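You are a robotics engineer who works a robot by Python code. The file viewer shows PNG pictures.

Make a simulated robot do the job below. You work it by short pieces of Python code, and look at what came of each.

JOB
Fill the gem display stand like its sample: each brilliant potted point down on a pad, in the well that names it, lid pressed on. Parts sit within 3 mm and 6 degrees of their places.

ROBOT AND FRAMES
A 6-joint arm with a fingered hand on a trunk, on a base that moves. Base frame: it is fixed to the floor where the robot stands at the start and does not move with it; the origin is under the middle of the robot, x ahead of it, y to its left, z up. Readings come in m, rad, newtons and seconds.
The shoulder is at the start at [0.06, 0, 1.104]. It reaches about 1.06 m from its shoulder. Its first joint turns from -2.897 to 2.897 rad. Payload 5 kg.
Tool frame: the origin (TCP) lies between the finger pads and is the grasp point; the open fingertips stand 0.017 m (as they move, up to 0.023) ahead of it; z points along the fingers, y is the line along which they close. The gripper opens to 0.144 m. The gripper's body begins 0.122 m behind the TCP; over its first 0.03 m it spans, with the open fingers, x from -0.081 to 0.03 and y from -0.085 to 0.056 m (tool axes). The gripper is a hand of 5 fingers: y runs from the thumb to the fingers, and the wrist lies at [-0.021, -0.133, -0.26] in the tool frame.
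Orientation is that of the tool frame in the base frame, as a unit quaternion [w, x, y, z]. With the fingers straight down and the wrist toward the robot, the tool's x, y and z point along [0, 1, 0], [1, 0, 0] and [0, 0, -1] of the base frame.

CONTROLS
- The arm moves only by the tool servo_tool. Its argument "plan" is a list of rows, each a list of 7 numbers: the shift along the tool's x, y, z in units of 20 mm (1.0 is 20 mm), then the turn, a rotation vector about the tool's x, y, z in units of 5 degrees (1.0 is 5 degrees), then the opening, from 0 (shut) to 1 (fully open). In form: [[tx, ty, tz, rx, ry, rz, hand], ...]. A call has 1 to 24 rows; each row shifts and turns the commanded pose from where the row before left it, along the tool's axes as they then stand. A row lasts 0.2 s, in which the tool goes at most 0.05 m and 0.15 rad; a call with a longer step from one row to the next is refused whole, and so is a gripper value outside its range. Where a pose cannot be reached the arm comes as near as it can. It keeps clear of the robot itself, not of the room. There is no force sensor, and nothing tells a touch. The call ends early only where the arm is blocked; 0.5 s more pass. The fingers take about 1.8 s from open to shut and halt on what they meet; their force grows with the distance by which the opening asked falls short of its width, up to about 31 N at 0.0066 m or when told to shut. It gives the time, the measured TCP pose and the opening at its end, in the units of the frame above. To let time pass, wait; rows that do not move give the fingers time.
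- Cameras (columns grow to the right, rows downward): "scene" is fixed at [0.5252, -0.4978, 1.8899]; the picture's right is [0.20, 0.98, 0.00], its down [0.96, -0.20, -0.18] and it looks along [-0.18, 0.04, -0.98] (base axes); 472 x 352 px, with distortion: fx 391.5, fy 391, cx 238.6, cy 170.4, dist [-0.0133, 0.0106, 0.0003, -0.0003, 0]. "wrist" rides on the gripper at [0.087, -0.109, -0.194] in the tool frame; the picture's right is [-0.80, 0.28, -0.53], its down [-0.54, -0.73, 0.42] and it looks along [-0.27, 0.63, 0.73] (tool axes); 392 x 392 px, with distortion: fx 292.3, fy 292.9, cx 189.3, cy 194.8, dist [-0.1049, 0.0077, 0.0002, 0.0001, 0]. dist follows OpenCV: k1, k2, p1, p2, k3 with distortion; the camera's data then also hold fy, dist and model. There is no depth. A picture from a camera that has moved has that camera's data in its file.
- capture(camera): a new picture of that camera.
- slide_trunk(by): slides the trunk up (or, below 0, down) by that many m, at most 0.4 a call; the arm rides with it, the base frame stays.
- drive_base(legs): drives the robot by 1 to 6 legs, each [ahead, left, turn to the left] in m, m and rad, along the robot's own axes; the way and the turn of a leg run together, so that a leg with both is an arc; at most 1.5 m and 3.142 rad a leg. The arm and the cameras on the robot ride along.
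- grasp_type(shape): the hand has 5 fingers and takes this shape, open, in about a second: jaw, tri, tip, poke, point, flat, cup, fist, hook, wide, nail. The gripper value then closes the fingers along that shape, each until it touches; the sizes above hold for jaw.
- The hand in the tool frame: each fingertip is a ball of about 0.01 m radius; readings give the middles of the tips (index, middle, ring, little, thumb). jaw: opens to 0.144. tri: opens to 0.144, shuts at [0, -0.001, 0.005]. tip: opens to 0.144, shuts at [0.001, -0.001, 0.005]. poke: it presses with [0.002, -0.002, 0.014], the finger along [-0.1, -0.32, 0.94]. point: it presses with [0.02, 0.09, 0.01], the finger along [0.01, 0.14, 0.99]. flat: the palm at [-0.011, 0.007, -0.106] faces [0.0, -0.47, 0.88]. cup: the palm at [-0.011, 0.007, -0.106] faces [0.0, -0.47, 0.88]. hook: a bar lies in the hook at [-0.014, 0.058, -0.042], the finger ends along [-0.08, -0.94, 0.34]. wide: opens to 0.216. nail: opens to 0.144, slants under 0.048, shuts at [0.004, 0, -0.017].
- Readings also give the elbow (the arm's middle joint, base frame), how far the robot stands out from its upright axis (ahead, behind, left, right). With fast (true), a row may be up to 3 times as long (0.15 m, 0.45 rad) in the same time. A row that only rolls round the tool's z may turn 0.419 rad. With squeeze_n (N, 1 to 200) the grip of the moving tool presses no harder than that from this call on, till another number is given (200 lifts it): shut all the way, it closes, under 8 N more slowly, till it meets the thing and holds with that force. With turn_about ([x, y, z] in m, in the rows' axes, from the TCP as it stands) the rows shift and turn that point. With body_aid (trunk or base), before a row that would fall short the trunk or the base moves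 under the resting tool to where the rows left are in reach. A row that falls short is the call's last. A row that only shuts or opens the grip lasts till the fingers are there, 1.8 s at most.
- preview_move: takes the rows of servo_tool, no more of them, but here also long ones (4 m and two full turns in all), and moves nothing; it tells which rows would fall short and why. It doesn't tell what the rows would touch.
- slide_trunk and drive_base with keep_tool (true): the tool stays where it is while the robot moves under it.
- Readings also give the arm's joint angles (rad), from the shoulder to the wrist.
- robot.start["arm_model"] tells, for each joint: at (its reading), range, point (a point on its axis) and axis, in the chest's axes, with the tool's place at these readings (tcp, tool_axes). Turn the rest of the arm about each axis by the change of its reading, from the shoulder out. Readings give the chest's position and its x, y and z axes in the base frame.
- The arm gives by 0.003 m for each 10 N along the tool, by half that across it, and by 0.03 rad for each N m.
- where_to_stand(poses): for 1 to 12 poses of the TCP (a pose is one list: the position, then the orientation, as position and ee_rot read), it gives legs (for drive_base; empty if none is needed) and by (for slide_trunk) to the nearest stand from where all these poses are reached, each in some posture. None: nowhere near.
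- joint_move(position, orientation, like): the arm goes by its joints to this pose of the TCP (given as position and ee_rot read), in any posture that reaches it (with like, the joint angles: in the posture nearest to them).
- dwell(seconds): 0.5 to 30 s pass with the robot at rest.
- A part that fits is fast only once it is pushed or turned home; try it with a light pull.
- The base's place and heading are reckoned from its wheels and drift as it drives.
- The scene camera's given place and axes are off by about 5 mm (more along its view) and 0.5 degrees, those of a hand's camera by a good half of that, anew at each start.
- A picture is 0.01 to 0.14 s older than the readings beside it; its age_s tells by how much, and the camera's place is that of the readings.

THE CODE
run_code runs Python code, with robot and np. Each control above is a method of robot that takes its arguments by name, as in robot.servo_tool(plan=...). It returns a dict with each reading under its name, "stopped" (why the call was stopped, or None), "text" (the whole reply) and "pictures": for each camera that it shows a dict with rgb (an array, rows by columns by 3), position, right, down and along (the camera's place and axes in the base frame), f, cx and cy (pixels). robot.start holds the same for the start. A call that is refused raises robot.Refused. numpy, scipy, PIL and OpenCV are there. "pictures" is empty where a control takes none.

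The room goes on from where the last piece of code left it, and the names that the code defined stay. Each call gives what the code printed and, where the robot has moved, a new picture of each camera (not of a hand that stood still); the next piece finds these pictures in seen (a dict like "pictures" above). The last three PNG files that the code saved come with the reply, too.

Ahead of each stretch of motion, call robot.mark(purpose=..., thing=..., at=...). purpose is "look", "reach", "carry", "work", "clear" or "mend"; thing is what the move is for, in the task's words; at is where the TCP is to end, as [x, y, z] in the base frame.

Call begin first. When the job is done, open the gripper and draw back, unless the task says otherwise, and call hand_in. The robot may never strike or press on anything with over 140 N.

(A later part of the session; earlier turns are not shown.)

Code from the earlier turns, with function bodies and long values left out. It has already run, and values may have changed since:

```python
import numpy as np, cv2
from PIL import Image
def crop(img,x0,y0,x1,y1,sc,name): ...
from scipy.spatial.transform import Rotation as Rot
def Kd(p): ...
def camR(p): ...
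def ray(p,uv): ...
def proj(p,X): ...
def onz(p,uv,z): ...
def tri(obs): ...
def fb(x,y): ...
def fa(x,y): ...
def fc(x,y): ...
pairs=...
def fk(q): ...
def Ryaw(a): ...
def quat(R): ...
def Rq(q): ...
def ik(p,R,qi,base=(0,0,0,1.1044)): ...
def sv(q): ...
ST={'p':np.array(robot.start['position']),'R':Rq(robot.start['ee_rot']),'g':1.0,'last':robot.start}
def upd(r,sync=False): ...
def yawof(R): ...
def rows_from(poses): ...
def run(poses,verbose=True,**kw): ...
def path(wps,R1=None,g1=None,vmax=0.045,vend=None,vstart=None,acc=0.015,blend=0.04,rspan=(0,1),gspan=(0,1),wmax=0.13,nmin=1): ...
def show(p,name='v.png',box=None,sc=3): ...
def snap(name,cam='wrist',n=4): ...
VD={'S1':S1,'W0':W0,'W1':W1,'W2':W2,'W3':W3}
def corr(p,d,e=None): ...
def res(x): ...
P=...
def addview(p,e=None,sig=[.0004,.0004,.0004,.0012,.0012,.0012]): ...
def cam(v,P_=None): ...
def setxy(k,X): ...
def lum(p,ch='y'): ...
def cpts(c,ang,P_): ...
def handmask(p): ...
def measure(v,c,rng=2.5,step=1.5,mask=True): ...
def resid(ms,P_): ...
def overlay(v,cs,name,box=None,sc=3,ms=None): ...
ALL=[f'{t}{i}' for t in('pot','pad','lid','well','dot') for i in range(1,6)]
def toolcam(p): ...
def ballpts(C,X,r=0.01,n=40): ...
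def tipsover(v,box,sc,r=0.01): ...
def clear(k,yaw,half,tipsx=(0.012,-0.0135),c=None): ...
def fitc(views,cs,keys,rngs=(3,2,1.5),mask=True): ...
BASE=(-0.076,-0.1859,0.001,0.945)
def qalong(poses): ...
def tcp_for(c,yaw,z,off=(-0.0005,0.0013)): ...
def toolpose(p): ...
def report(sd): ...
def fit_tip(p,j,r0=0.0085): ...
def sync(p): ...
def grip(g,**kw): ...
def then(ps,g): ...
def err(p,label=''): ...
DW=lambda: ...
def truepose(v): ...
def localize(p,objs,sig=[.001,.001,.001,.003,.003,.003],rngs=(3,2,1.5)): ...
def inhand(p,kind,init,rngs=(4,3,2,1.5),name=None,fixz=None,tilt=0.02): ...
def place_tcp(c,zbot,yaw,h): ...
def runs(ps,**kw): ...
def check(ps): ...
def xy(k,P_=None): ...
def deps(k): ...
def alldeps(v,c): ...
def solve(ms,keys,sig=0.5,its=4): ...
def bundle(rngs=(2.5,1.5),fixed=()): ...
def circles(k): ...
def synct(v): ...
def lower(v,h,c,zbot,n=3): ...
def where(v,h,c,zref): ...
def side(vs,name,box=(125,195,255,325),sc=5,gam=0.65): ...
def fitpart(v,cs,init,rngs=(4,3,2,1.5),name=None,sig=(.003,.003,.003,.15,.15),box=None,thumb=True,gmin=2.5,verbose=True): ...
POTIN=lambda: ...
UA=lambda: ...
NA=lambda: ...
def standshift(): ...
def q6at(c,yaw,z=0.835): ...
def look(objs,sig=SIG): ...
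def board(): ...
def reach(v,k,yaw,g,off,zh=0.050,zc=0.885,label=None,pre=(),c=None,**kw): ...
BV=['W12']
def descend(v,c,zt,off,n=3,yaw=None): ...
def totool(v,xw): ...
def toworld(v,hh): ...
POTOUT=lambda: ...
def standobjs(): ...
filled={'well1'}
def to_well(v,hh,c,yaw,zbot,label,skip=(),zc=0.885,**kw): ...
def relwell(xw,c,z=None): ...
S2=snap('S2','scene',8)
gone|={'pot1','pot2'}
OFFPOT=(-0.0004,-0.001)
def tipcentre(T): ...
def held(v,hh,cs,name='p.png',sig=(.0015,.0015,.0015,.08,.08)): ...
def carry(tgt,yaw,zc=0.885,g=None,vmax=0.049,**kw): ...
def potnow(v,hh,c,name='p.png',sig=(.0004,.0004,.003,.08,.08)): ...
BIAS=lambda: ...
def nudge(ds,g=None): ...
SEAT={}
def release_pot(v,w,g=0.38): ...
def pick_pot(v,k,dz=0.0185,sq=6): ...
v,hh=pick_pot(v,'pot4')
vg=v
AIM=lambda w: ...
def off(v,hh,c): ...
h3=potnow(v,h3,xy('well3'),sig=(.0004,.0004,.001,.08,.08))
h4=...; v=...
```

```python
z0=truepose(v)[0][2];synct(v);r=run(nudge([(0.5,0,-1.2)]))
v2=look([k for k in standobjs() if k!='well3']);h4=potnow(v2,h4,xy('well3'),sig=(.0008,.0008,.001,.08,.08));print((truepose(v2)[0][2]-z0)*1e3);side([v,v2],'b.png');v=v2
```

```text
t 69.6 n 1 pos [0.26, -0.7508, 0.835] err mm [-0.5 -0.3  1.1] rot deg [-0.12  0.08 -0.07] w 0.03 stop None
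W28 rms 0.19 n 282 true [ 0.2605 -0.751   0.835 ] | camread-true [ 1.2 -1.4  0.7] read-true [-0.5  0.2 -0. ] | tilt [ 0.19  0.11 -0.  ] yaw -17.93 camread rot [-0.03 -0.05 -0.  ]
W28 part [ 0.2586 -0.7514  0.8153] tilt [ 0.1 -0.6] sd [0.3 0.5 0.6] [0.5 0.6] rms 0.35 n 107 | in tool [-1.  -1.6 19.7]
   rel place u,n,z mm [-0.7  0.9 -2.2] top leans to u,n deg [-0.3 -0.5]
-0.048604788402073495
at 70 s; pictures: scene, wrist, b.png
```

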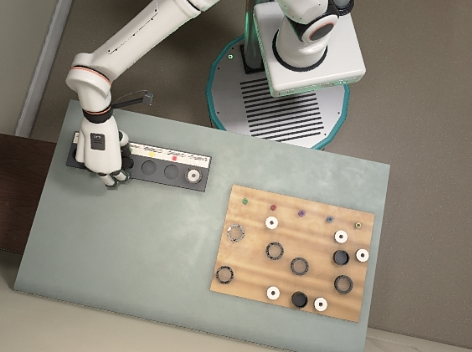

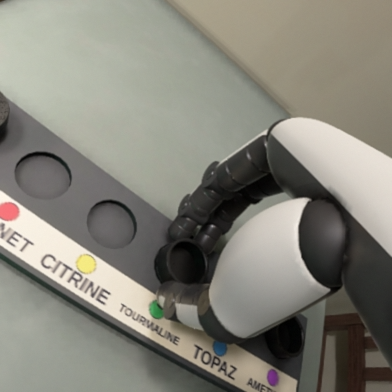

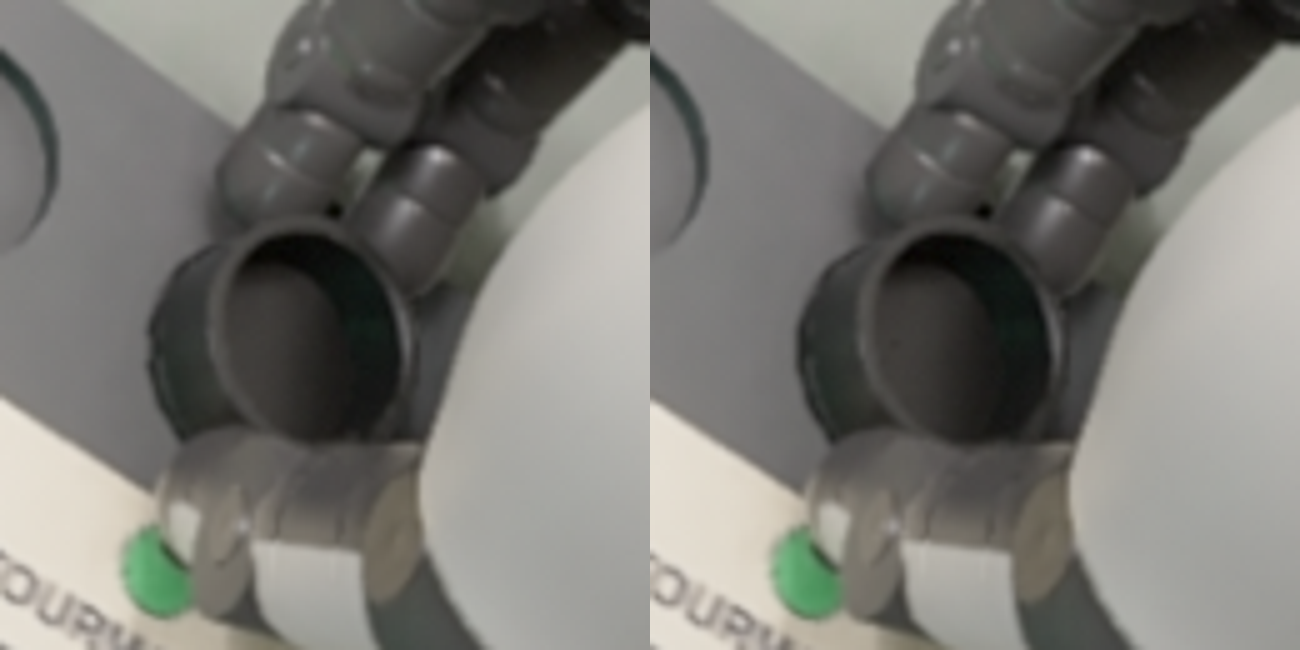

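```python
def release_pot(v,w,g=0.38,up=0.0):
    synct(v);robot.mark(purpose='clear',thing=f'pot in its well',at=list(ST['p']+[0,0,0.045]))
    r=run(then(nudge([(0,0,up)]),g) if up else grip(g));v=look([k for k in standobjs() if k!=w])
    xw=fitpart(v,POTIN(),np.r_[xy(w),P['zs']-0.0058,0,0],name='p.png',sig=(.001,.001,.0005,.15,.15));relwell(xw,xy(w));SEAT[w]=xw;filled.add(w)
    return v,np.degrees(np.hypot(*xw[3:]))
v,tl=release_pot(v,'well3',up=2.8);side([v],'b.png')
```

```text
t 71.3 n 2 pos [0.26, -0.7504, 0.8351] err mm [-0.5  0.6 -2.7] rot deg [-0.16  0.05 -0.05] w 0.0535 stop None
W29 rms 0.19 n 280 true [ 0.2606 -0.7507  0.8351] | camread-true [ 1.3 -1.4  0.7] read-true [-0.6  0.3 -0. ] | tilt [ 0.18  0.07 -0.  ] yaw -17.92 camread rot [-0.04 -0.05  0.  ]
W29 part [ 0.2579 -0.7499  0.8115] tilt [0.2 0.3] sd [0.2 0.3 0.4] [0.4 0.5] rms 0.48 n 146 | in tool [-0.2 -2.7 23.6]
   rel place u,n,z mm [ 0.3 -0.4 -5.9] top leans to u,n deg [-0.1  0.3]
at 71 s; pictures: scene, wrist, b.png
```

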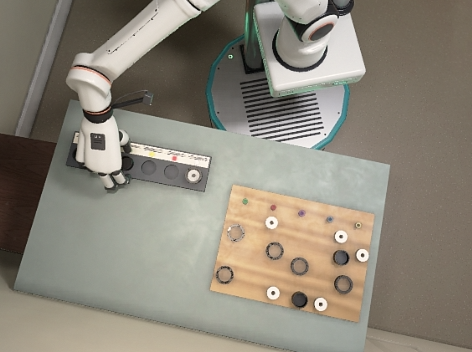

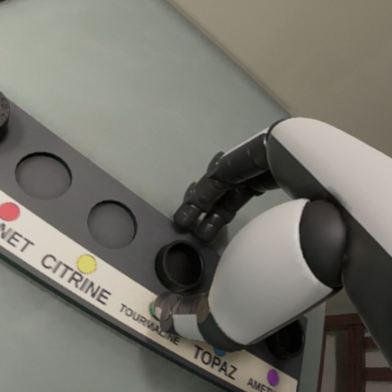

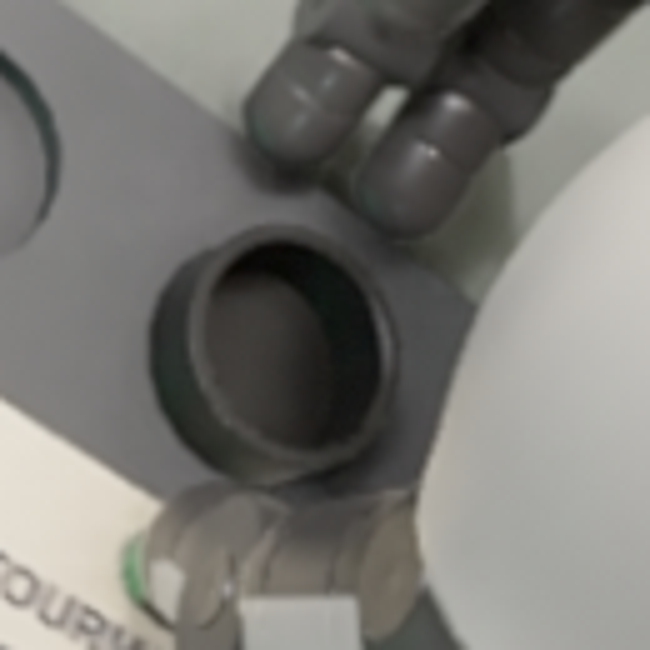

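```python
v=reach(v,'pot5',-12,0.38,OFFPOT,label='fourth pot',zc=0.878);BV.append(v)
m=fitc([v],circles('pot5'),['pot5_x','pot5_y'],(2,1.5))
v,hh=pick_pot(v,'pot5',dz=0.020,sq=5);vg=v
assert hh[2]<0.0215
v=to_well(v,hh,xy('well4'),-18,P['zs']+0.007,'pot to the CITRINE well',skip=['well4'],zc=0.874,vmax=0.042,acc=0.009)
print(tipcentre(VD[v]['tips']))
h3=potnow(v,hh,xy('well4'));side([vg,v],'b.png')
```

```text
17 every row is in reach | min q6 0.64 max dq [0.09 0.05 0.   0.07 0.08 0.07 0.13]
t 75.8 n 17 pos [0.7071, -0.3614, 0.8569] err mm [ 0.7 -1.5 -2.5] rot deg [-0.07  0.09 -0.18] w 0.0535 stop None
W30 rms 0.19 n 300 true [ 0.7067 -0.3607  0.858 ] | camread-true [ 0.5 -0.6 -0. ] read-true [ 0.4 -0.7 -1.1] | tilt [ 0.1  -0.02 -0.  ] yaw -12.21 camread rot [-0.   -0.02 -0.04]
0.06 {'pot5_x': (705.51, 0.11), 'pot5_y': (-360.05, 0.09)}
t 78.4 n 6 pos [0.7071, -0.3593, 0.8289] err mm [ 0.5  0.6 -0.5] rot deg [-0.09  0.18  0.03] w 0.0325 stop None
[[0.0131, 0.0248, 0.0062], [-0.0124, 0.0275, 0.0056]] [0.0001, -0.028, 0.0042] (array([-2.4,  0.6]), np.float64(28.7))
W31 rms 0.19 n 271 true [ 0.7067 -0.3592  0.83  ] | camread-true [ 0.7 -0.6 -0.1] read-true [ 0.4 -0.1 -1.1] | tilt [-0.03 -0.01 -0.  ] yaw -12.22 camread rot [-0.06 -0.01 -0.03]
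W31 part [ 0.7062 -0.3604  0.8095] tilt [0.6 0. ] sd [0.2 0.2 0.3] [0.3 0.4] rms 0.26 n 137 | in tool [-1.2 -0.3 20.4]
19 every row is in reach | min q6 0.6 max dq [0.08 0.06 0.   0.08 0.07 0.05 0.11]
t 83.2 n 19 pos [0.2821, -0.6918, 0.8458] err mm [-0.7 -1.9  0.9] rot deg [-0.09 -0.07 -0.07] w 0.0326 stop None
[[0.0131, 0.0248, 0.0062], [-0.0124, 0.0275, 0.0056]] [0.0001, -0.028, 0.0042]
W32 rms 0.16 n 165 true [ 0.283  -0.6913  0.8458] | camread-true [-0.4  0.3  0.7] read-true [-0.9 -0.5 -0. ] | tilt [ 0.06 -0.21  0.  ] yaw -18.13 camread rot [-0.01  0.01 -0.01]
(array([-2.4,  0.6]), np.float64(28.7))
W32 part [ 0.2825 -0.6924  0.8251] tilt [ 1.1 -0. ] sd [0.2 0.3 0.5] [0.4 0.5] rms 0.27 n 106 | in tool [-1.2 -0.2 20.7]
   rel place u,n,z mm [-1.2  0.9  7.7] top leans to u,n deg [-1.   0.4]
at 83 s; pictures: scene, wrist, b.png
```

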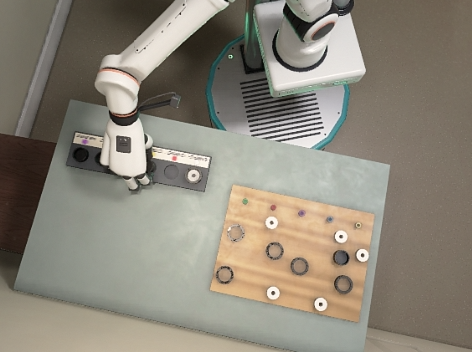

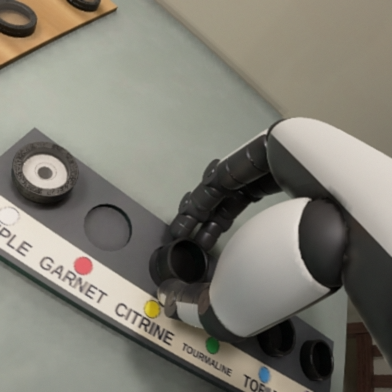

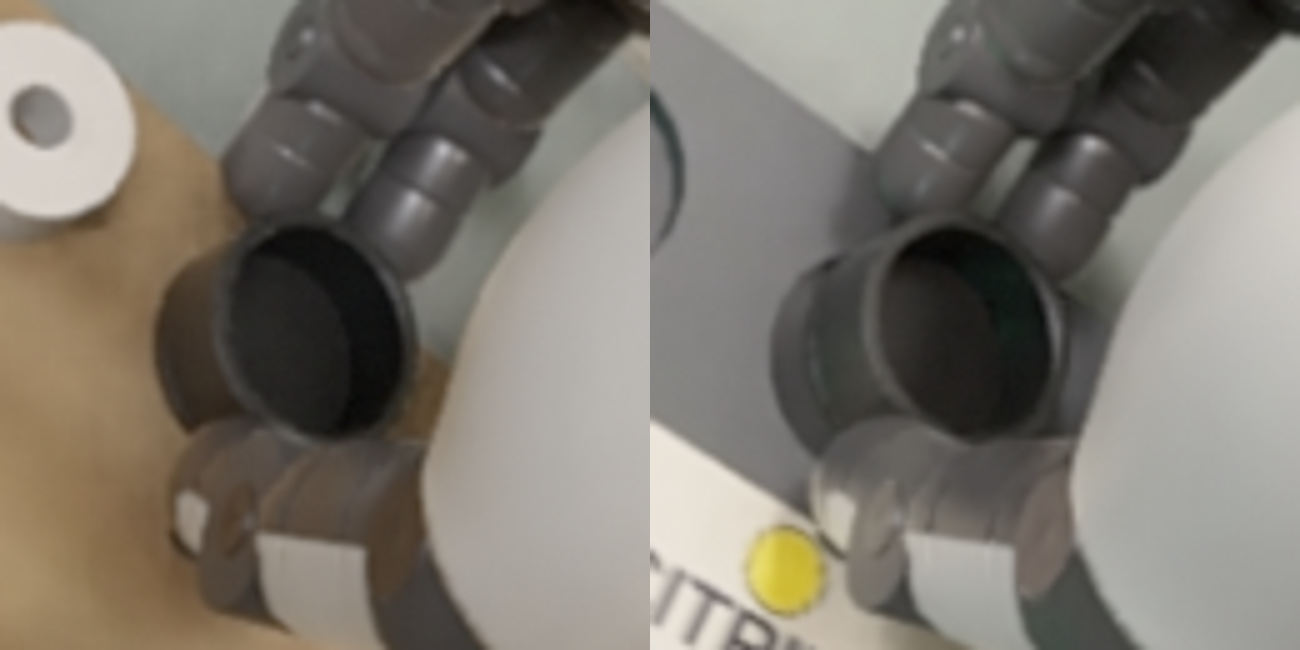

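```python
AIM=lambda w:xy(w)+NA()[:2]*0.0003-UA()[:2]*0.0002
def insert_pot(v,h3,w):
    objs=[k for k in standobjs() if k!=w]
    r=run(lower(v,h3,AIM(w),P['zs']+0.0015,2))
    v=look(objs);h3=potnow(v,h3,xy(w),sig=(.0004,.0004,.0007,.08,.08));print(off(v,h3,AIM(w)))
    if off(v,h3,AIM(w))>1.0: return v,h3,False
    zt=max(-0.0045,0.0180-h3[2])
    r=run(lower(v,h3,AIM(w),P['zs']+zt,3))
    v2=look(objs);h4=potnow(v2,h3,xy(w),sig=(.0008,.0008,.001,.08,.08));side([v,v2],'b.png');print('aimed z',zt,'tcp over stand',truepose(v2)[0][2]-P['zs'])
    return v2,h4,True
v,h3,ok=insert_pot(v,h3,'well4')
```

```text
t 84.0 n 2 pos [0.2832, -0.6907, 0.8395] err mm [ 0.4 -0.5 -0.2] rot deg [-0.16  0.14  0.06] w 0.0326 stop None
W33 rms 0.14 n 162 true [ 0.2835 -0.6904  0.8396] | camread-true [-0.6  0.3  0.1] read-true [-0.3 -0.3 -0.1] | tilt [ 0.02 -0.21  0.  ] yaw -18.16 camread rot [ 0.01  0.01 -0.03]
W33 part [ 0.2831 -0.6915  0.8187] tilt [ 1.2 -0.2] sd [0.2 0.3 0.4] [0.4 0.5] rms 0.2 n 99 | in tool [-1.2 -0.1 20.8]
   rel place u,n,z mm [-0.1  1.1  1.3] top leans to u,n deg [-1.1  0.3]
0.7765662703395884
t 84.9 n 3 pos [0.2826, -0.69, 0.8354] err mm [-0.2  0.2 -0.1] rot deg [-0.12  0.14  0.09] w 0.0326 stop None
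W34 rms 0.19 n 154 true [ 0.283  -0.6897  0.8355] | camread-true [-0.5  0.1  0.4] read-true [-0.4 -0.3 -0.1] | tilt [ 0.16 -0.21  0.  ] yaw -18.08 camread rot [ 0.01 -0.   -0.02]
W34 part [ 0.2827 -0.6905  0.8145] tilt [ 0.9 -0.3] sd [0.3 0.5 0.7] [0.5 0.5] rms 0.37 n 103 | in tool [-0.9 -0.1 21. ]
   rel place u,n,z mm [ 0.7  0.3 -3. ] top leans to u,n deg [-1.  0.]
aimed z -0.002846537627766134 tcp over stand 0.01801116023990379
at 85 s; pictures: scene, wrist, b.png
```

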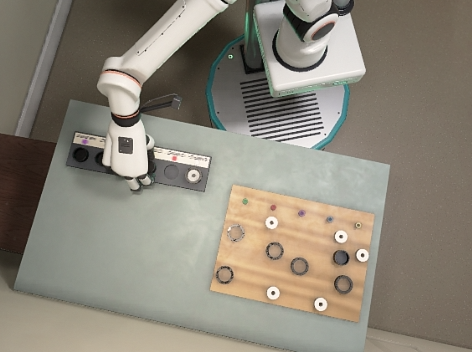

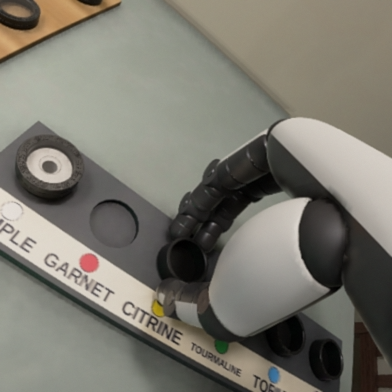

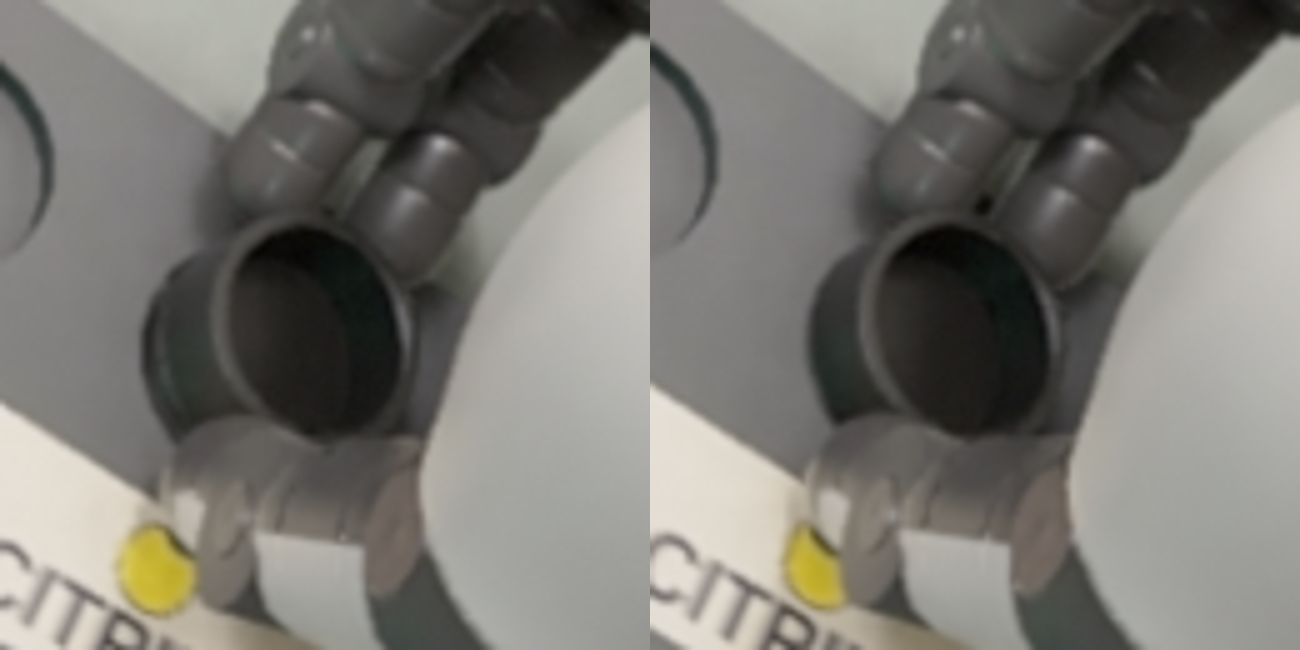

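```python
v,tl=release_pot(v,'well4',g=0.37,up=0.5)
if tl<3:
    v=reach(v,'pot3',-57,0.37,OFFPOT,label='fifth pot',zc=0.878);BV.append(v)
    m=fitc([v],circles('pot3'),['pot3_x','pot3_y'],(2,1.5))
    overlay(v,[c for k in board() for c in circles(k)],'a.png',(0,0,392,392),3)
    tp,tR=truepose(v);print((tR.T@(np.r_[xy('pot3'),P['zb']]-tp)*1e3).round(1))
```

```text
t 86.8 n 2 pos [0.2826, -0.6901, 0.8355] err mm [-0.4 -0.4 -0.5] rot deg [-0.25  0.14  0.01] w 0.0518 stop None
W35 rms 0.15 n 154 true [ 0.283  -0.6897  0.8355] | camread-true [-0.5  0.1  0.3] read-true [-0.4 -0.4 -0. ] | tilt [ 0.15 -0.22  0.  ] yaw -18.07 camread rot [ 0.01  0.   -0.03]
W35 part [ 0.2821 -0.6899  0.8114] tilt [0.7 0. ] sd [0.2 0.3 0.5] [0.4 0.4] rms 0.38 n 142 | in tool [-0.5 -0.9 24.1]
   rel place u,n,z mm [ 1.  -0.4 -6. ] top leans to u,n deg [-0.7  0.3]
16 every row is in reach | min q6 0.5 max dq [0.15 0.08 0.   0.1  0.33 0.13 0.48]
t 91.2 n 16 pos [0.6224, -0.2272, 0.8562] err mm [-1.1  0.9 -3.2] rot deg [0.01 0.36 0.24] w 0.0519 stop None
W36 rms 0.19 n 323 true [ 0.6205 -0.2278  0.8564] | camread-true [1.5 0.2 0.9] read-true [ 1.9  0.6 -0.2] | tilt [-0.07  0.31  0.  ] yaw -56.66 camread rot [-0.02 -0.01  0.05]
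0.1 {'pot3_x': (622.55, 0.13), 'pot3_y': (-227.57, 0.1)}
[ 2.1  1.  47. ]
at 91 s; pictures: scene, wrist, a.png
```

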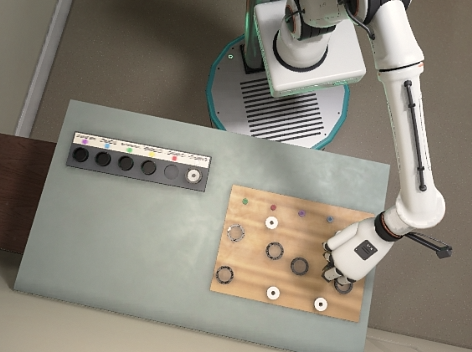

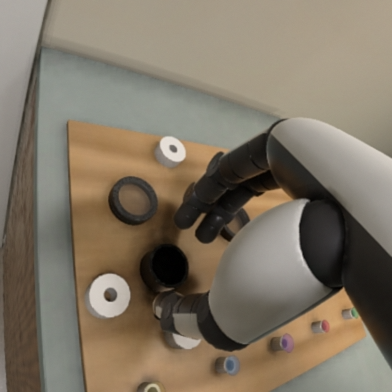

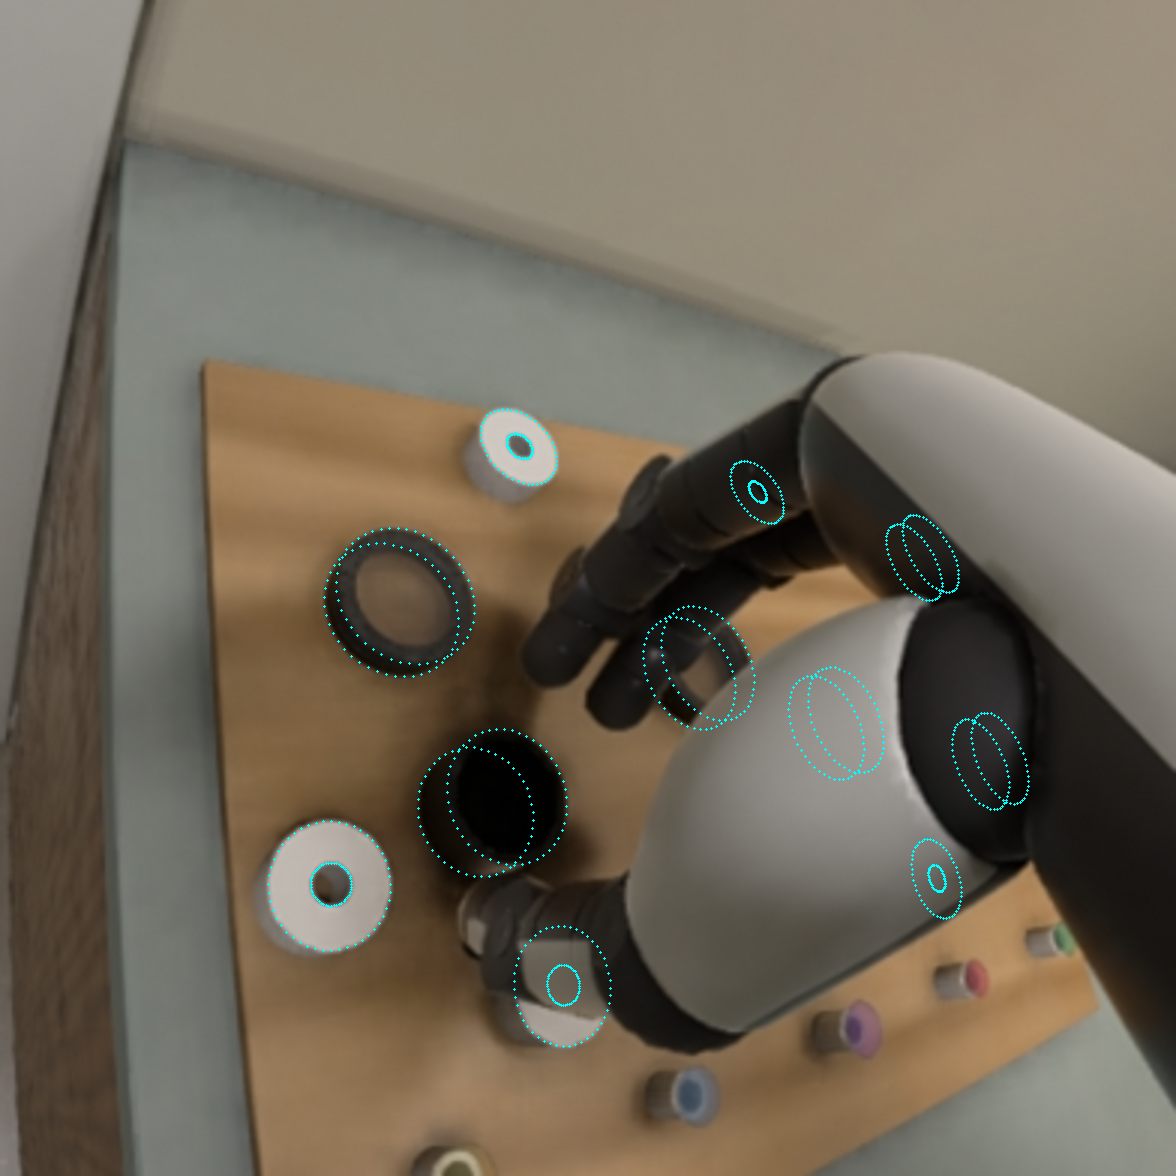

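```python
def retime(ps,dqmax=0.16):
    """stretch rows in which a joint would turn fast"""
    full=[(ST['p'],ST['R'],ST['g'])]+list(ps);q=np.vstack([ik(ST['p'],ST['R'],np.array(ST['last']['joint angles']),BASE)[0],qalong(ps)])
    w=np.maximum(1,np.abs(np.diff(q,axis=0)).max(1)/dqmax)
    if w.max()<1.15: return ps
    w=np.maximum(w,np.convolve(np.r_[w[0],w,w[-1]],[.25,.5,.25],'valid'));T=np.r_[0,np.cumsum(w)];n=int(np.ceil(T[-1]));out=[]
    for k in range(1,n+1):
        s_=np.interp(k/n*T[-1],T,np.arange(len(T)));i=min(int(s_),len(ps)-1);a=s_-i;A,B=full[i],full[i+1]
        out.append(((1-a)*A[0]+a*B[0],A[1]@Rot.from_rotvec(a*Rot.from_matrix(A[1].T@B[1]).as_rotvec()).as_matrix(),(1-a)*A[2]+a*B[2]))
    out[-1]=ps[-1];return out
def carry(tgt,yaw,zc=0.885,g=None,vmax=0.049,dq=0.2,rspan=(0.12,0.88),**kw):
    p=ST['p'];return retime(path([[p[0],p[1],max(zc,p[2])],[tgt[0],tgt[1],zc],tgt],Ryaw(yaw),g,rspan=rspan,blend=0.05,vmax=vmax,**kw),dq)
v,hh=pick_pot(v,'pot3',dz=0.0205,sq=5);vg=v
assert hh[2]<0.022
synct(v)
for yaw,rs in [(-22,(0.12,0.88)),(-22,(0.3,0.9)),(-30,(0.3,0.9)),(-22,(0.1,0.5))]:
    check(carry(place_tcp(xy('well5'),P['zs']+0.007,yaw,hh),yaw,0.878,vmax=0.044,acc=0.01,rspan=rs))
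```

```text
t 93.6 n 6 pos [0.6247, -0.2264, 0.8307] err mm [1.3 1.8 0.8] rot deg [-0.03  0.02  0.02] w 0.0324 stop None
[[0.0135, 0.0259, 0.0063], [-0.0123, 0.0281, 0.0064]] [0.0012, -0.028, 0.0042] (array([-1.6,  1. ]), np.float64(29.1))
W37 rms 0.19 n 254 true [ 0.6233 -0.2265  0.8288] | camread-true [2.1 0.9 1. ] read-true [1.4 0.1 1.9] | tilt [-0.07  0.21  0.  ] yaw -56.66 camread rot [-0.01 -0.06  0.03]
W37 part [ 0.6241 -0.2284  0.8097] tilt [-2.2 -1.8] sd [0.4 0.5 0.4] [0.8 1. ] rms 0.53 n 81 | in tool [-0.3  2.  19.2]
22 every row is in reach | min q6 0.49 max dq [0.1  0.08 0.   0.1  0.15 0.11 0.21]
23 every row is in reach | min q6 0.49 max dq [0.1  0.07 0.   0.09 0.14 0.1  0.2 ]
22 every row is in reach | min q6 0.49 max dq [0.1  0.07 0.   0.09 0.14 0.09 0.2 ]
22 every row is in reach | min q6 0.5 max dq [0.1  0.09 0.   0.11 0.15 0.14 0.21]
at 94 s; pictures: scene, wrist
```

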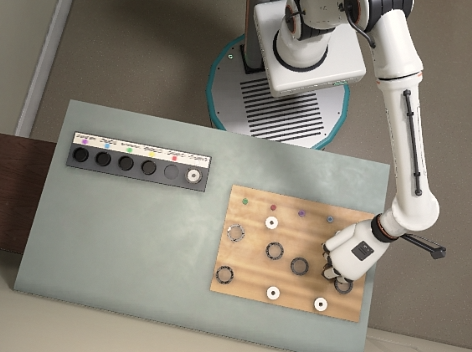

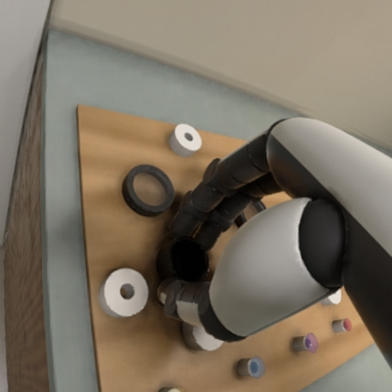

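```python
hh=np.r_[-0.001,0.0013,0.0194,0,0,-1.0]
v=to_well(v,hh,xy('well5'),-22,P['zs']+0.007,'pot to the GARNET well',skip=['well5'],zc=0.878,vmax=0.044,acc=0.01)
print(tipcentre(VD[v]['tips']))
h3=potnow(v,hh,xy('well5'),sig=(.001,.001,.0005,.08,.08));side([vg,v],'b.png',gam=0.5)
```

```text
22 every row is in reach | min q6 0.49 max dq [0.1  0.08 0.   0.1  0.15 0.11 0.21]
t 99.3 n 22 pos [0.305, -0.629, 0.846] err mm [-0.3  1.2  2.1] rot deg [-0.13  0.19 -0.17] w 0.0 stop None
[[0.0122, 0.0072, 0.0051], [-0.0122, 0.0067, 0.0053]] [0.0, -0.0084, 0.003]
W38 rms 0.51 n 70 true [ 0.3049 -0.6297  0.8462] | camread-true [ 0.7 -0.7  1. ] read-true [ 0.1  0.7 -0.2] | tilt [-0.11  0.03 -0.  ] yaw -22.24 camread rot [-0.06 -0.01  0.01]
(array([0.1, 4.1]), np.float64(12.5))
W38 part [ 0.306  -0.6316  0.8269] tilt [10.6  9.2] sd [0.3 0.6 0.5] [1.1 1.6] rms 0.91 n 35 | in tool [-1.3  1.7 19.3]
   rel place u,n,z mm [-0.1 -0.1  9.5] top leans to u,n deg [-6.4 12.5]
at 99 s; pictures: scene, wrist, b.png
```

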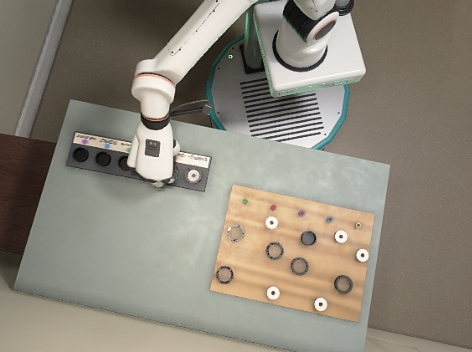

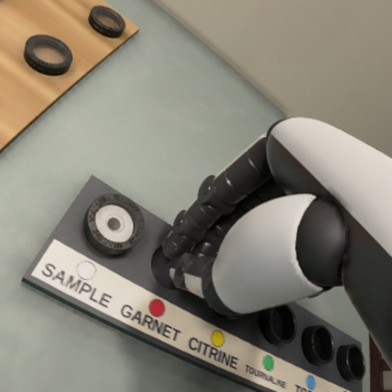

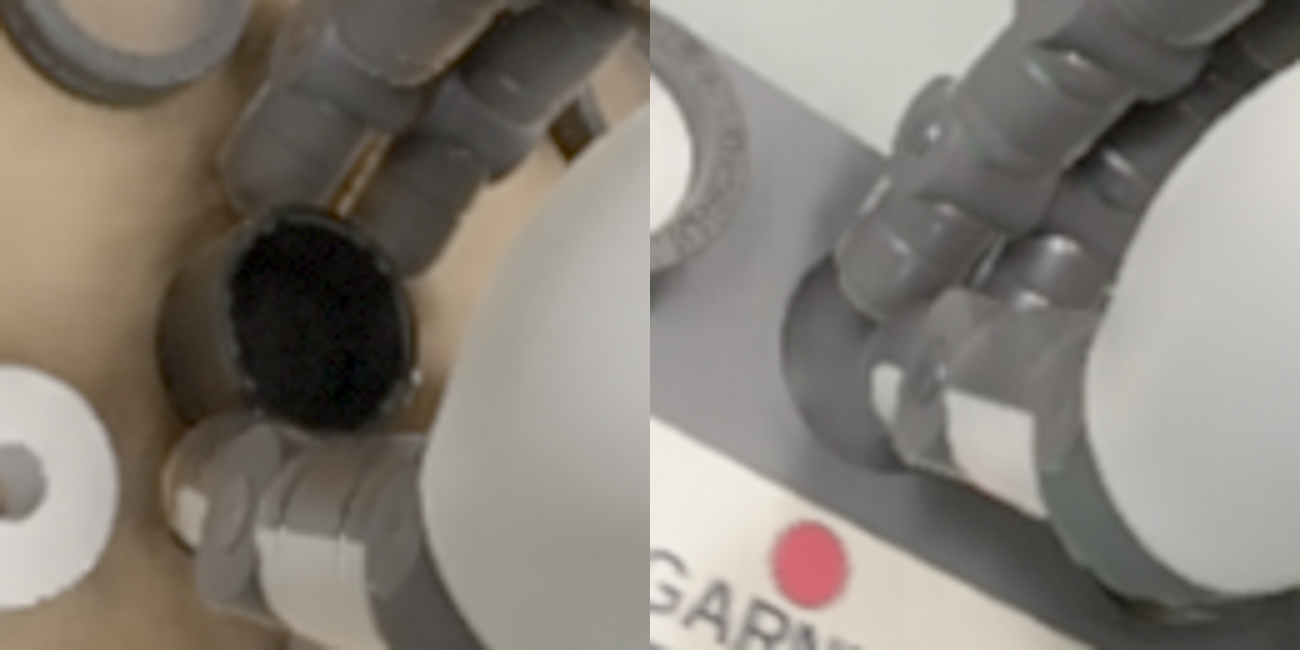

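```python
S3=snap('S3','scene',8);addview(S3)
a=np.array(Image.fromarray(S2['rgb'][175:330,200:385]).resize((740,620),Image.BICUBIC));b=np.array(Image.fromarray(S3['rgb'][175:330,200:385]).resize((740,620),Image.BICUBIC))
Image.fromarray(np.hstack([a,b])).save('b.png')
setxy('pot7',onz(cam('S3'),[308,238],0.82));m=fitc(['S3'],circles('pot7'),['pot7_x','pot7_y'],(3,2,1.5))
ALL[2]='pot7';gone.add('pot3')
GEM={k:onz(cam('S1'),pairs[k][0],0.826)[:2] for k in('green','red','purple','blue','yellow')}
print([(y,round(clear('pot7',y,0.0375)[0]*1e3)) for y in range(-70,60,10)])
B_=BASE
for hz in (0.945,0.86,0.80,0.75):
    BASE=(B_[0],B_[1],B_[2],hz);print(hz)
    for k,c in [('pot7',xy('pot7')),('pad1',xy('pad1')),('pad3',xy('pad3')),('pad5',xy('pad5')),('lid5',xy('lid5')),('lid2',xy('lid2')),('green',GEM['green']),('yellow',GEM['yellow']),('well1',xy('well1')),('well5',xy('well5'))]:
        o=[]
        for y in(-60,-40,-20,0,20):
            q=q6at(c,y,0.87);e=np.linalg.norm(fk(q)[0]+[BASE[0],BASE[1],hz]-np.r_[c,0.87]);o.append(f"{y}:{q[5]:.2f}/{sv(q):.3f}" if e<0.003 else f'{y}:X')
        print('  %6s'%k,' '.join(o),'q2,q4',q6at(c,-20,0.87)[[1,3]].round(2))
BASE=B_
```

```text
0.45 {'pot7_x': (555.78, 0.44), 'pot7_y': (-302.63, 0.43)}
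[(-70, 10), (-60, 6), (-50, 5), (-40, 5), (-30, 8), (-20, 5), (-10, 4), (0, 5), (10, 9), (20, 14), (30, 20), (40, 26), (50, 25)]
0.945
    pot7 -60:1.01/0.074 -40:0.71/0.055 -20:0.50/0.040 0:0.56/0.044 20:0.81/0.063 q2,q4 [0.09 1.99]
    pad1 -60:0.84/0.064 -40:0.57/0.044 -20:0.48/0.037 0:0.67/0.052 20:0.96/0.074 q2,q4 [0.01 2.08]
    pad3 -60:1.26/0.074 -40:0.93/0.068 -20:0.65/0.052 0:0.54/0.044 20:0.68/0.054 q2,q4 [0.25 1.78]
    pad5 -60:1.22/0.058 -40:0.90/0.061 -20:0.71/0.059 0:0.74/0.061 20:0.97/0.060 q2,q4 [0.55 1.36]
    lid5 -60:1.24/0.065 -40:0.91/0.064 -20:0.67/0.055 0:0.63/0.053 20:0.82/0.062 q2,q4 [0.42 1.54]
    lid2 -60:0.84/0.062 -40:0.64/0.054 -20:0.67/0.056 0:0.91/0.064 20:1.23/0.062 q2,q4 [0.46 1.48]
   green -60:0.71/0.054 -40:0.48/0.036 -20:0.53/0.040 0:0.79/0.061 20:1.09/0.083 q2,q4 [-0.07  2.16]
  yellow -60:1.22/0.082 -40:0.91/0.069 -20:0.62/0.048 0:0.48/0.038 20:0.62/0.048 q2,q4 [0.05 2.03]
   well1 -60:0.70/0.058 -40:0.94/0.064 -20:1.28/0.060 0:1.68/0.043 20:X q2,q4 [0.7  1.11]
   well5 -60:0.48/0.037 -40:0.57/0.045 -20:0.84/0.065 0:1.14/0.084 20:1.45/0.084 q2,q4 [0.12 1.94]
0.86
    pot7 -60:1.20/0.079 -40:0.91/0.068 -20:0.74/0.056 0:0.79/0.060 20:1.01/0.075 q2,q4 [0.01 1.85]
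    pad1 -60:1.04/0.076 -40:0.79/0.059 -20:0.73/0.054 0:0.88/0.066 20:1.14/0.083 q2,q4 [-0.06  1.94]
    pad3 -60:1.44/0.070 -40:1.12/0.073 -20:0.86/0.066 0:0.76/0.061 20:0.88/0.068 q2,q4 [0.19 1.65]
    pad5 -60:1.41/0.050 -40:1.10/0.058 -20:0.93/0.062 0:0.95/0.061 20:1.17/0.054 q2,q4 [0.51 1.21]
    lid5 -60:1.42/0.060 -40:1.10/0.065 -20:0.88/0.066 0:0.85/0.069 20:1.02/0.066 q2,q4 [0.37 1.4 ]
    lid2 -60:1.04/0.065 -40:0.86/0.067 -20:0.89/0.067 0:1.10/0.063 20:1.43/0.054 q2,q4 [0.42 1.34]
   green -60:0.92/0.066 -40:0.74/0.052 -20:0.77/0.056 0:0.99/0.073 20:1.27/0.089 q2,q4 [-0.15  2.02]
  yellow -60:1.41/0.081 -40:1.10/0.078 -20:0.84/0.062 0:0.72/0.054 20:0.84/0.063 q2,q4 [-0.03  1.9 ]
   well1 -60:0.91/0.066 -40:1.14/0.062 -20:1.48/0.051 0:1.96/0.022 20:X q2,q4 [0.68 0.93]
   well5 -60:0.72/0.054 -40:0.80/0.060 -20:1.04/0.077 0:1.33/0.085 20:1.64/0.080 q2,q4 [0.05 1.81]
0.8
    pot7 -60:1.34/0.078 -40:1.06/0.076 -20:0.91/0.067 0:0.95/0.071 20:1.16/0.079 q2,q4 [-0.01  1.73]
    pad1 -60:1.19/0.081 -40:0.96/0.068 -20:0.90/0.065 0:1.03/0.075 20:1.29/0.083 q2,q4 [-0.09  1.82]
    pad3 -60:1.58/0.065 -40:1.26/0.071 -20:1.02/0.072 0:0.93/0.072 20:1.04/0.073 q2,q4 [0.17 1.52]
    pad5 -60:1.59/0.040 -40:1.27/0.051 -20:1.10/0.055 0:1.13/0.053 20:1.35/0.044 q2,q4 [0.51 1.05]
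    lid5 -60:1.58/0.052 -40:1.26/0.061 -20:1.05/0.064 0:1.02/0.065 20:1.18/0.061 q2,q4 [0.36 1.27]
    lid2 -60:1.20/0.061 -40:1.03/0.064 -20:1.06/0.063 0:1.27/0.057 20:1.60/0.044 q2,q4 [0.41 1.2 ]
   green -60:1.08/0.074 -40:0.91/0.062 -20:0.94/0.066 0:1.14/0.081 20:1.42/0.087 q2,q4 [-0.17  1.9 ]
  yellow -60:1.55/0.077 -40:1.24/0.080 -20:1.00/0.072 0:0.89/0.065 20:1.00/0.073 q2,q4 [-0.05  1.77]
   well1 -60:1.08/0.061 -40:1.30/0.055 -20:1.66/0.039 0:X 20:X q2,q4 [0.72 0.72]
   well5 -60:0.90/0.064 -40:0.96/0.070 -20:1.18/0.083 0:1.47/0.082 20:1.79/0.075 q2,q4 [0.03 1.69]
0.75
    pot7 -60:1.47/0.074 -40:1.20/0.077 -20:1.05/0.076 0:1.09/0.077 20:1.29/0.077 q2,q4 [-0.01  1.61]
    pad1 -60:1.32/0.080 -40:1.10/0.076 -20:1.04/0.073 0:1.17/0.081 20:1.42/0.080 q2,q4 [-0.09  1.69]
    pad3 -60:1.72/0.058 -40:1.40/0.066 -20:1.16/0.070 0:1.08/0.071 20:1.18/0.069 q2,q4 [0.18 1.39]
    pad5 -60:1.81/0.021 -40:1.44/0.041 -20:1.28/0.046 0:1.31/0.043 20:1.56/0.028 q2,q4 [0.55 0.88]
    lid5 -60:1.74/0.042 -40:1.40/0.053 -20:1.20/0.058 0:1.18/0.058 20:1.34/0.053 q2,q4 [0.38 1.12]
    lid2 -60:1.35/0.054 -40:1.19/0.057 -20:1.22/0.056 0:1.43/0.048 20:1.81/0.026 q2,q4 [0.43 1.05]
   green -60:1.21/0.080 -40:1.05/0.070 -20:1.08/0.073 0:1.27/0.085 20:1.54/0.084 q2,q4 [-0.17  1.78]
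  yellow -60:1.68/0.072 -40:1.37/0.078 -20:1.13/0.078 0:1.04/0.074 20:1.13/0.079 q2,q4 [-0.05  1.65]
   well1 -60:1.24/0.054 -40:1.47/0.045 -20:1.93/0.012 0:X 20:X q2,q4 [0.87 0.35]
   well5 -60:1.04/0.073 -40:1.10/0.078 -20:1.31/0.081 0:1.60/0.077 20:1.93/0.069 q2,q4 [0.03 1.57]
at 99 s; pictures: b.png
```

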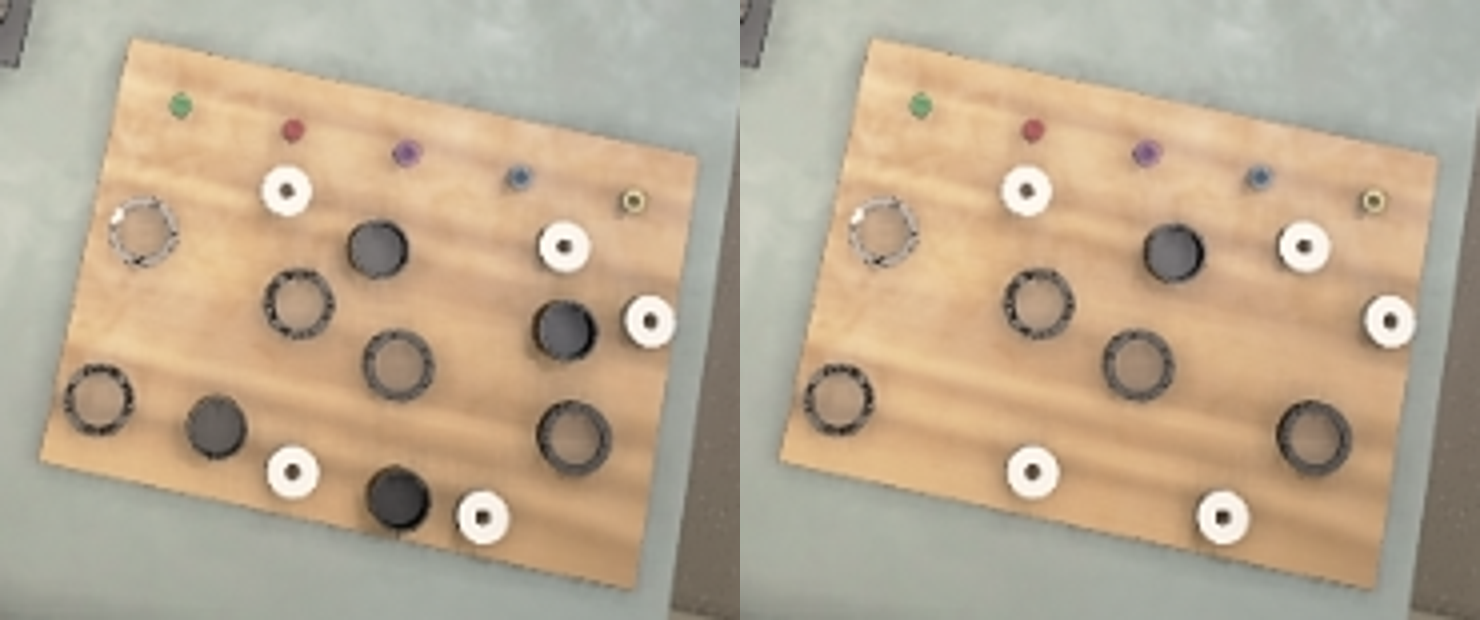

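```python
synct('W38');t=tcp_for(xy('pot7'),22,0.872,OFFPOT);p=ST['p']
ps=retime(path([[p[0],p[1],0.882],t],Ryaw(22),0.38,rspan=(0.12,0.9),gspan=(0.25,0.7),blend=0.05,vmax=0.049))
if check(ps):
    robot.mark(purpose='mend',thing='pot that slipped',at=list(t-[0,0,0.042]));r=runs(ps)
    r=robot.slide_trunk(by=-0.11,keep_tool=True);upd(r,True);print(r['text'])
    BASE=(r['chest position'][0],r['chest position'][1],0.001,r['chest position'][2])
    v=look(board());BV.append(v)
    m=fitc([v],circles('pot7'),['pot7_x','pot7_y'],(2,1.5))
    overlay(v,[c for k in board() for c in circles(k)],'a.png',(0,0,392,392),3)
    tp,tR=truepose(v);print((tR.T@(np.r_[xy('pot7'),P['zb']]-tp)*1e3).round(1))
```

```text
13 every row is in reach | min q6 0.77 max dq [0.08 0.04 0.   0.04 0.05 0.03 0.06]
t 103.1 n 13 pos [0.5554, -0.3021, 0.8736] err mm [-1.2 -0.2  1.6] rot deg [ 0.25 -0.03  0.02] w 0.0531 stop None
time: 105.3
position: [0.5557, -0.3018, 0.8738]
ee_rot: [-0.001, 0.559, 0.829, 0.002]
gripper_width: 0.0531
shape: tri
fingertips: [[0.0125, 0.0369, 0.0061], [-0.0119, 0.0371, 0.0063], [-0.0352, -0.01, -0.0784], [-0.0521, -0.0124, -0.0877], [0.0006, -0.0382, 0.0045]]
joint angles: [0.391, 0.122, 0.0, 1.658, 0.251, 1.107, -1.307]
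elbow: [0.0631, -0.2158, 1.1804]
trunk travel left (down, up): [-0.243, 0.347]
robot x, y, heading: [-0.0723, -0.1843, -0.0]
stands out: [0.723, 0.319, 0.319, 0.319]
chest position: [-0.075, -0.1849, 0.8337]
chest axes: [[1.0, -0.0011, -0.0009], [0.0011, 1.0, 0.0], [0.0009, 0.0, 1.0]]
W39 rms 0.19 n 301 true [ 0.5556 -0.302   0.873 ] | camread-true [ 0.6 -0.9  0.5] read-true [0.1 0.2 0.8] | tilt [ 0.31 -0.07  0.  ] yaw 22.02 camread rot [-0.04 -0.03  0.01]
0.15 {'pot7_x': (556.01, 0.11), 'pot7_y': (-301.28, 0.11)}
[ 0.2  0.4 63.6]
at 105 s; pictures: scene, wrist, a.png
```

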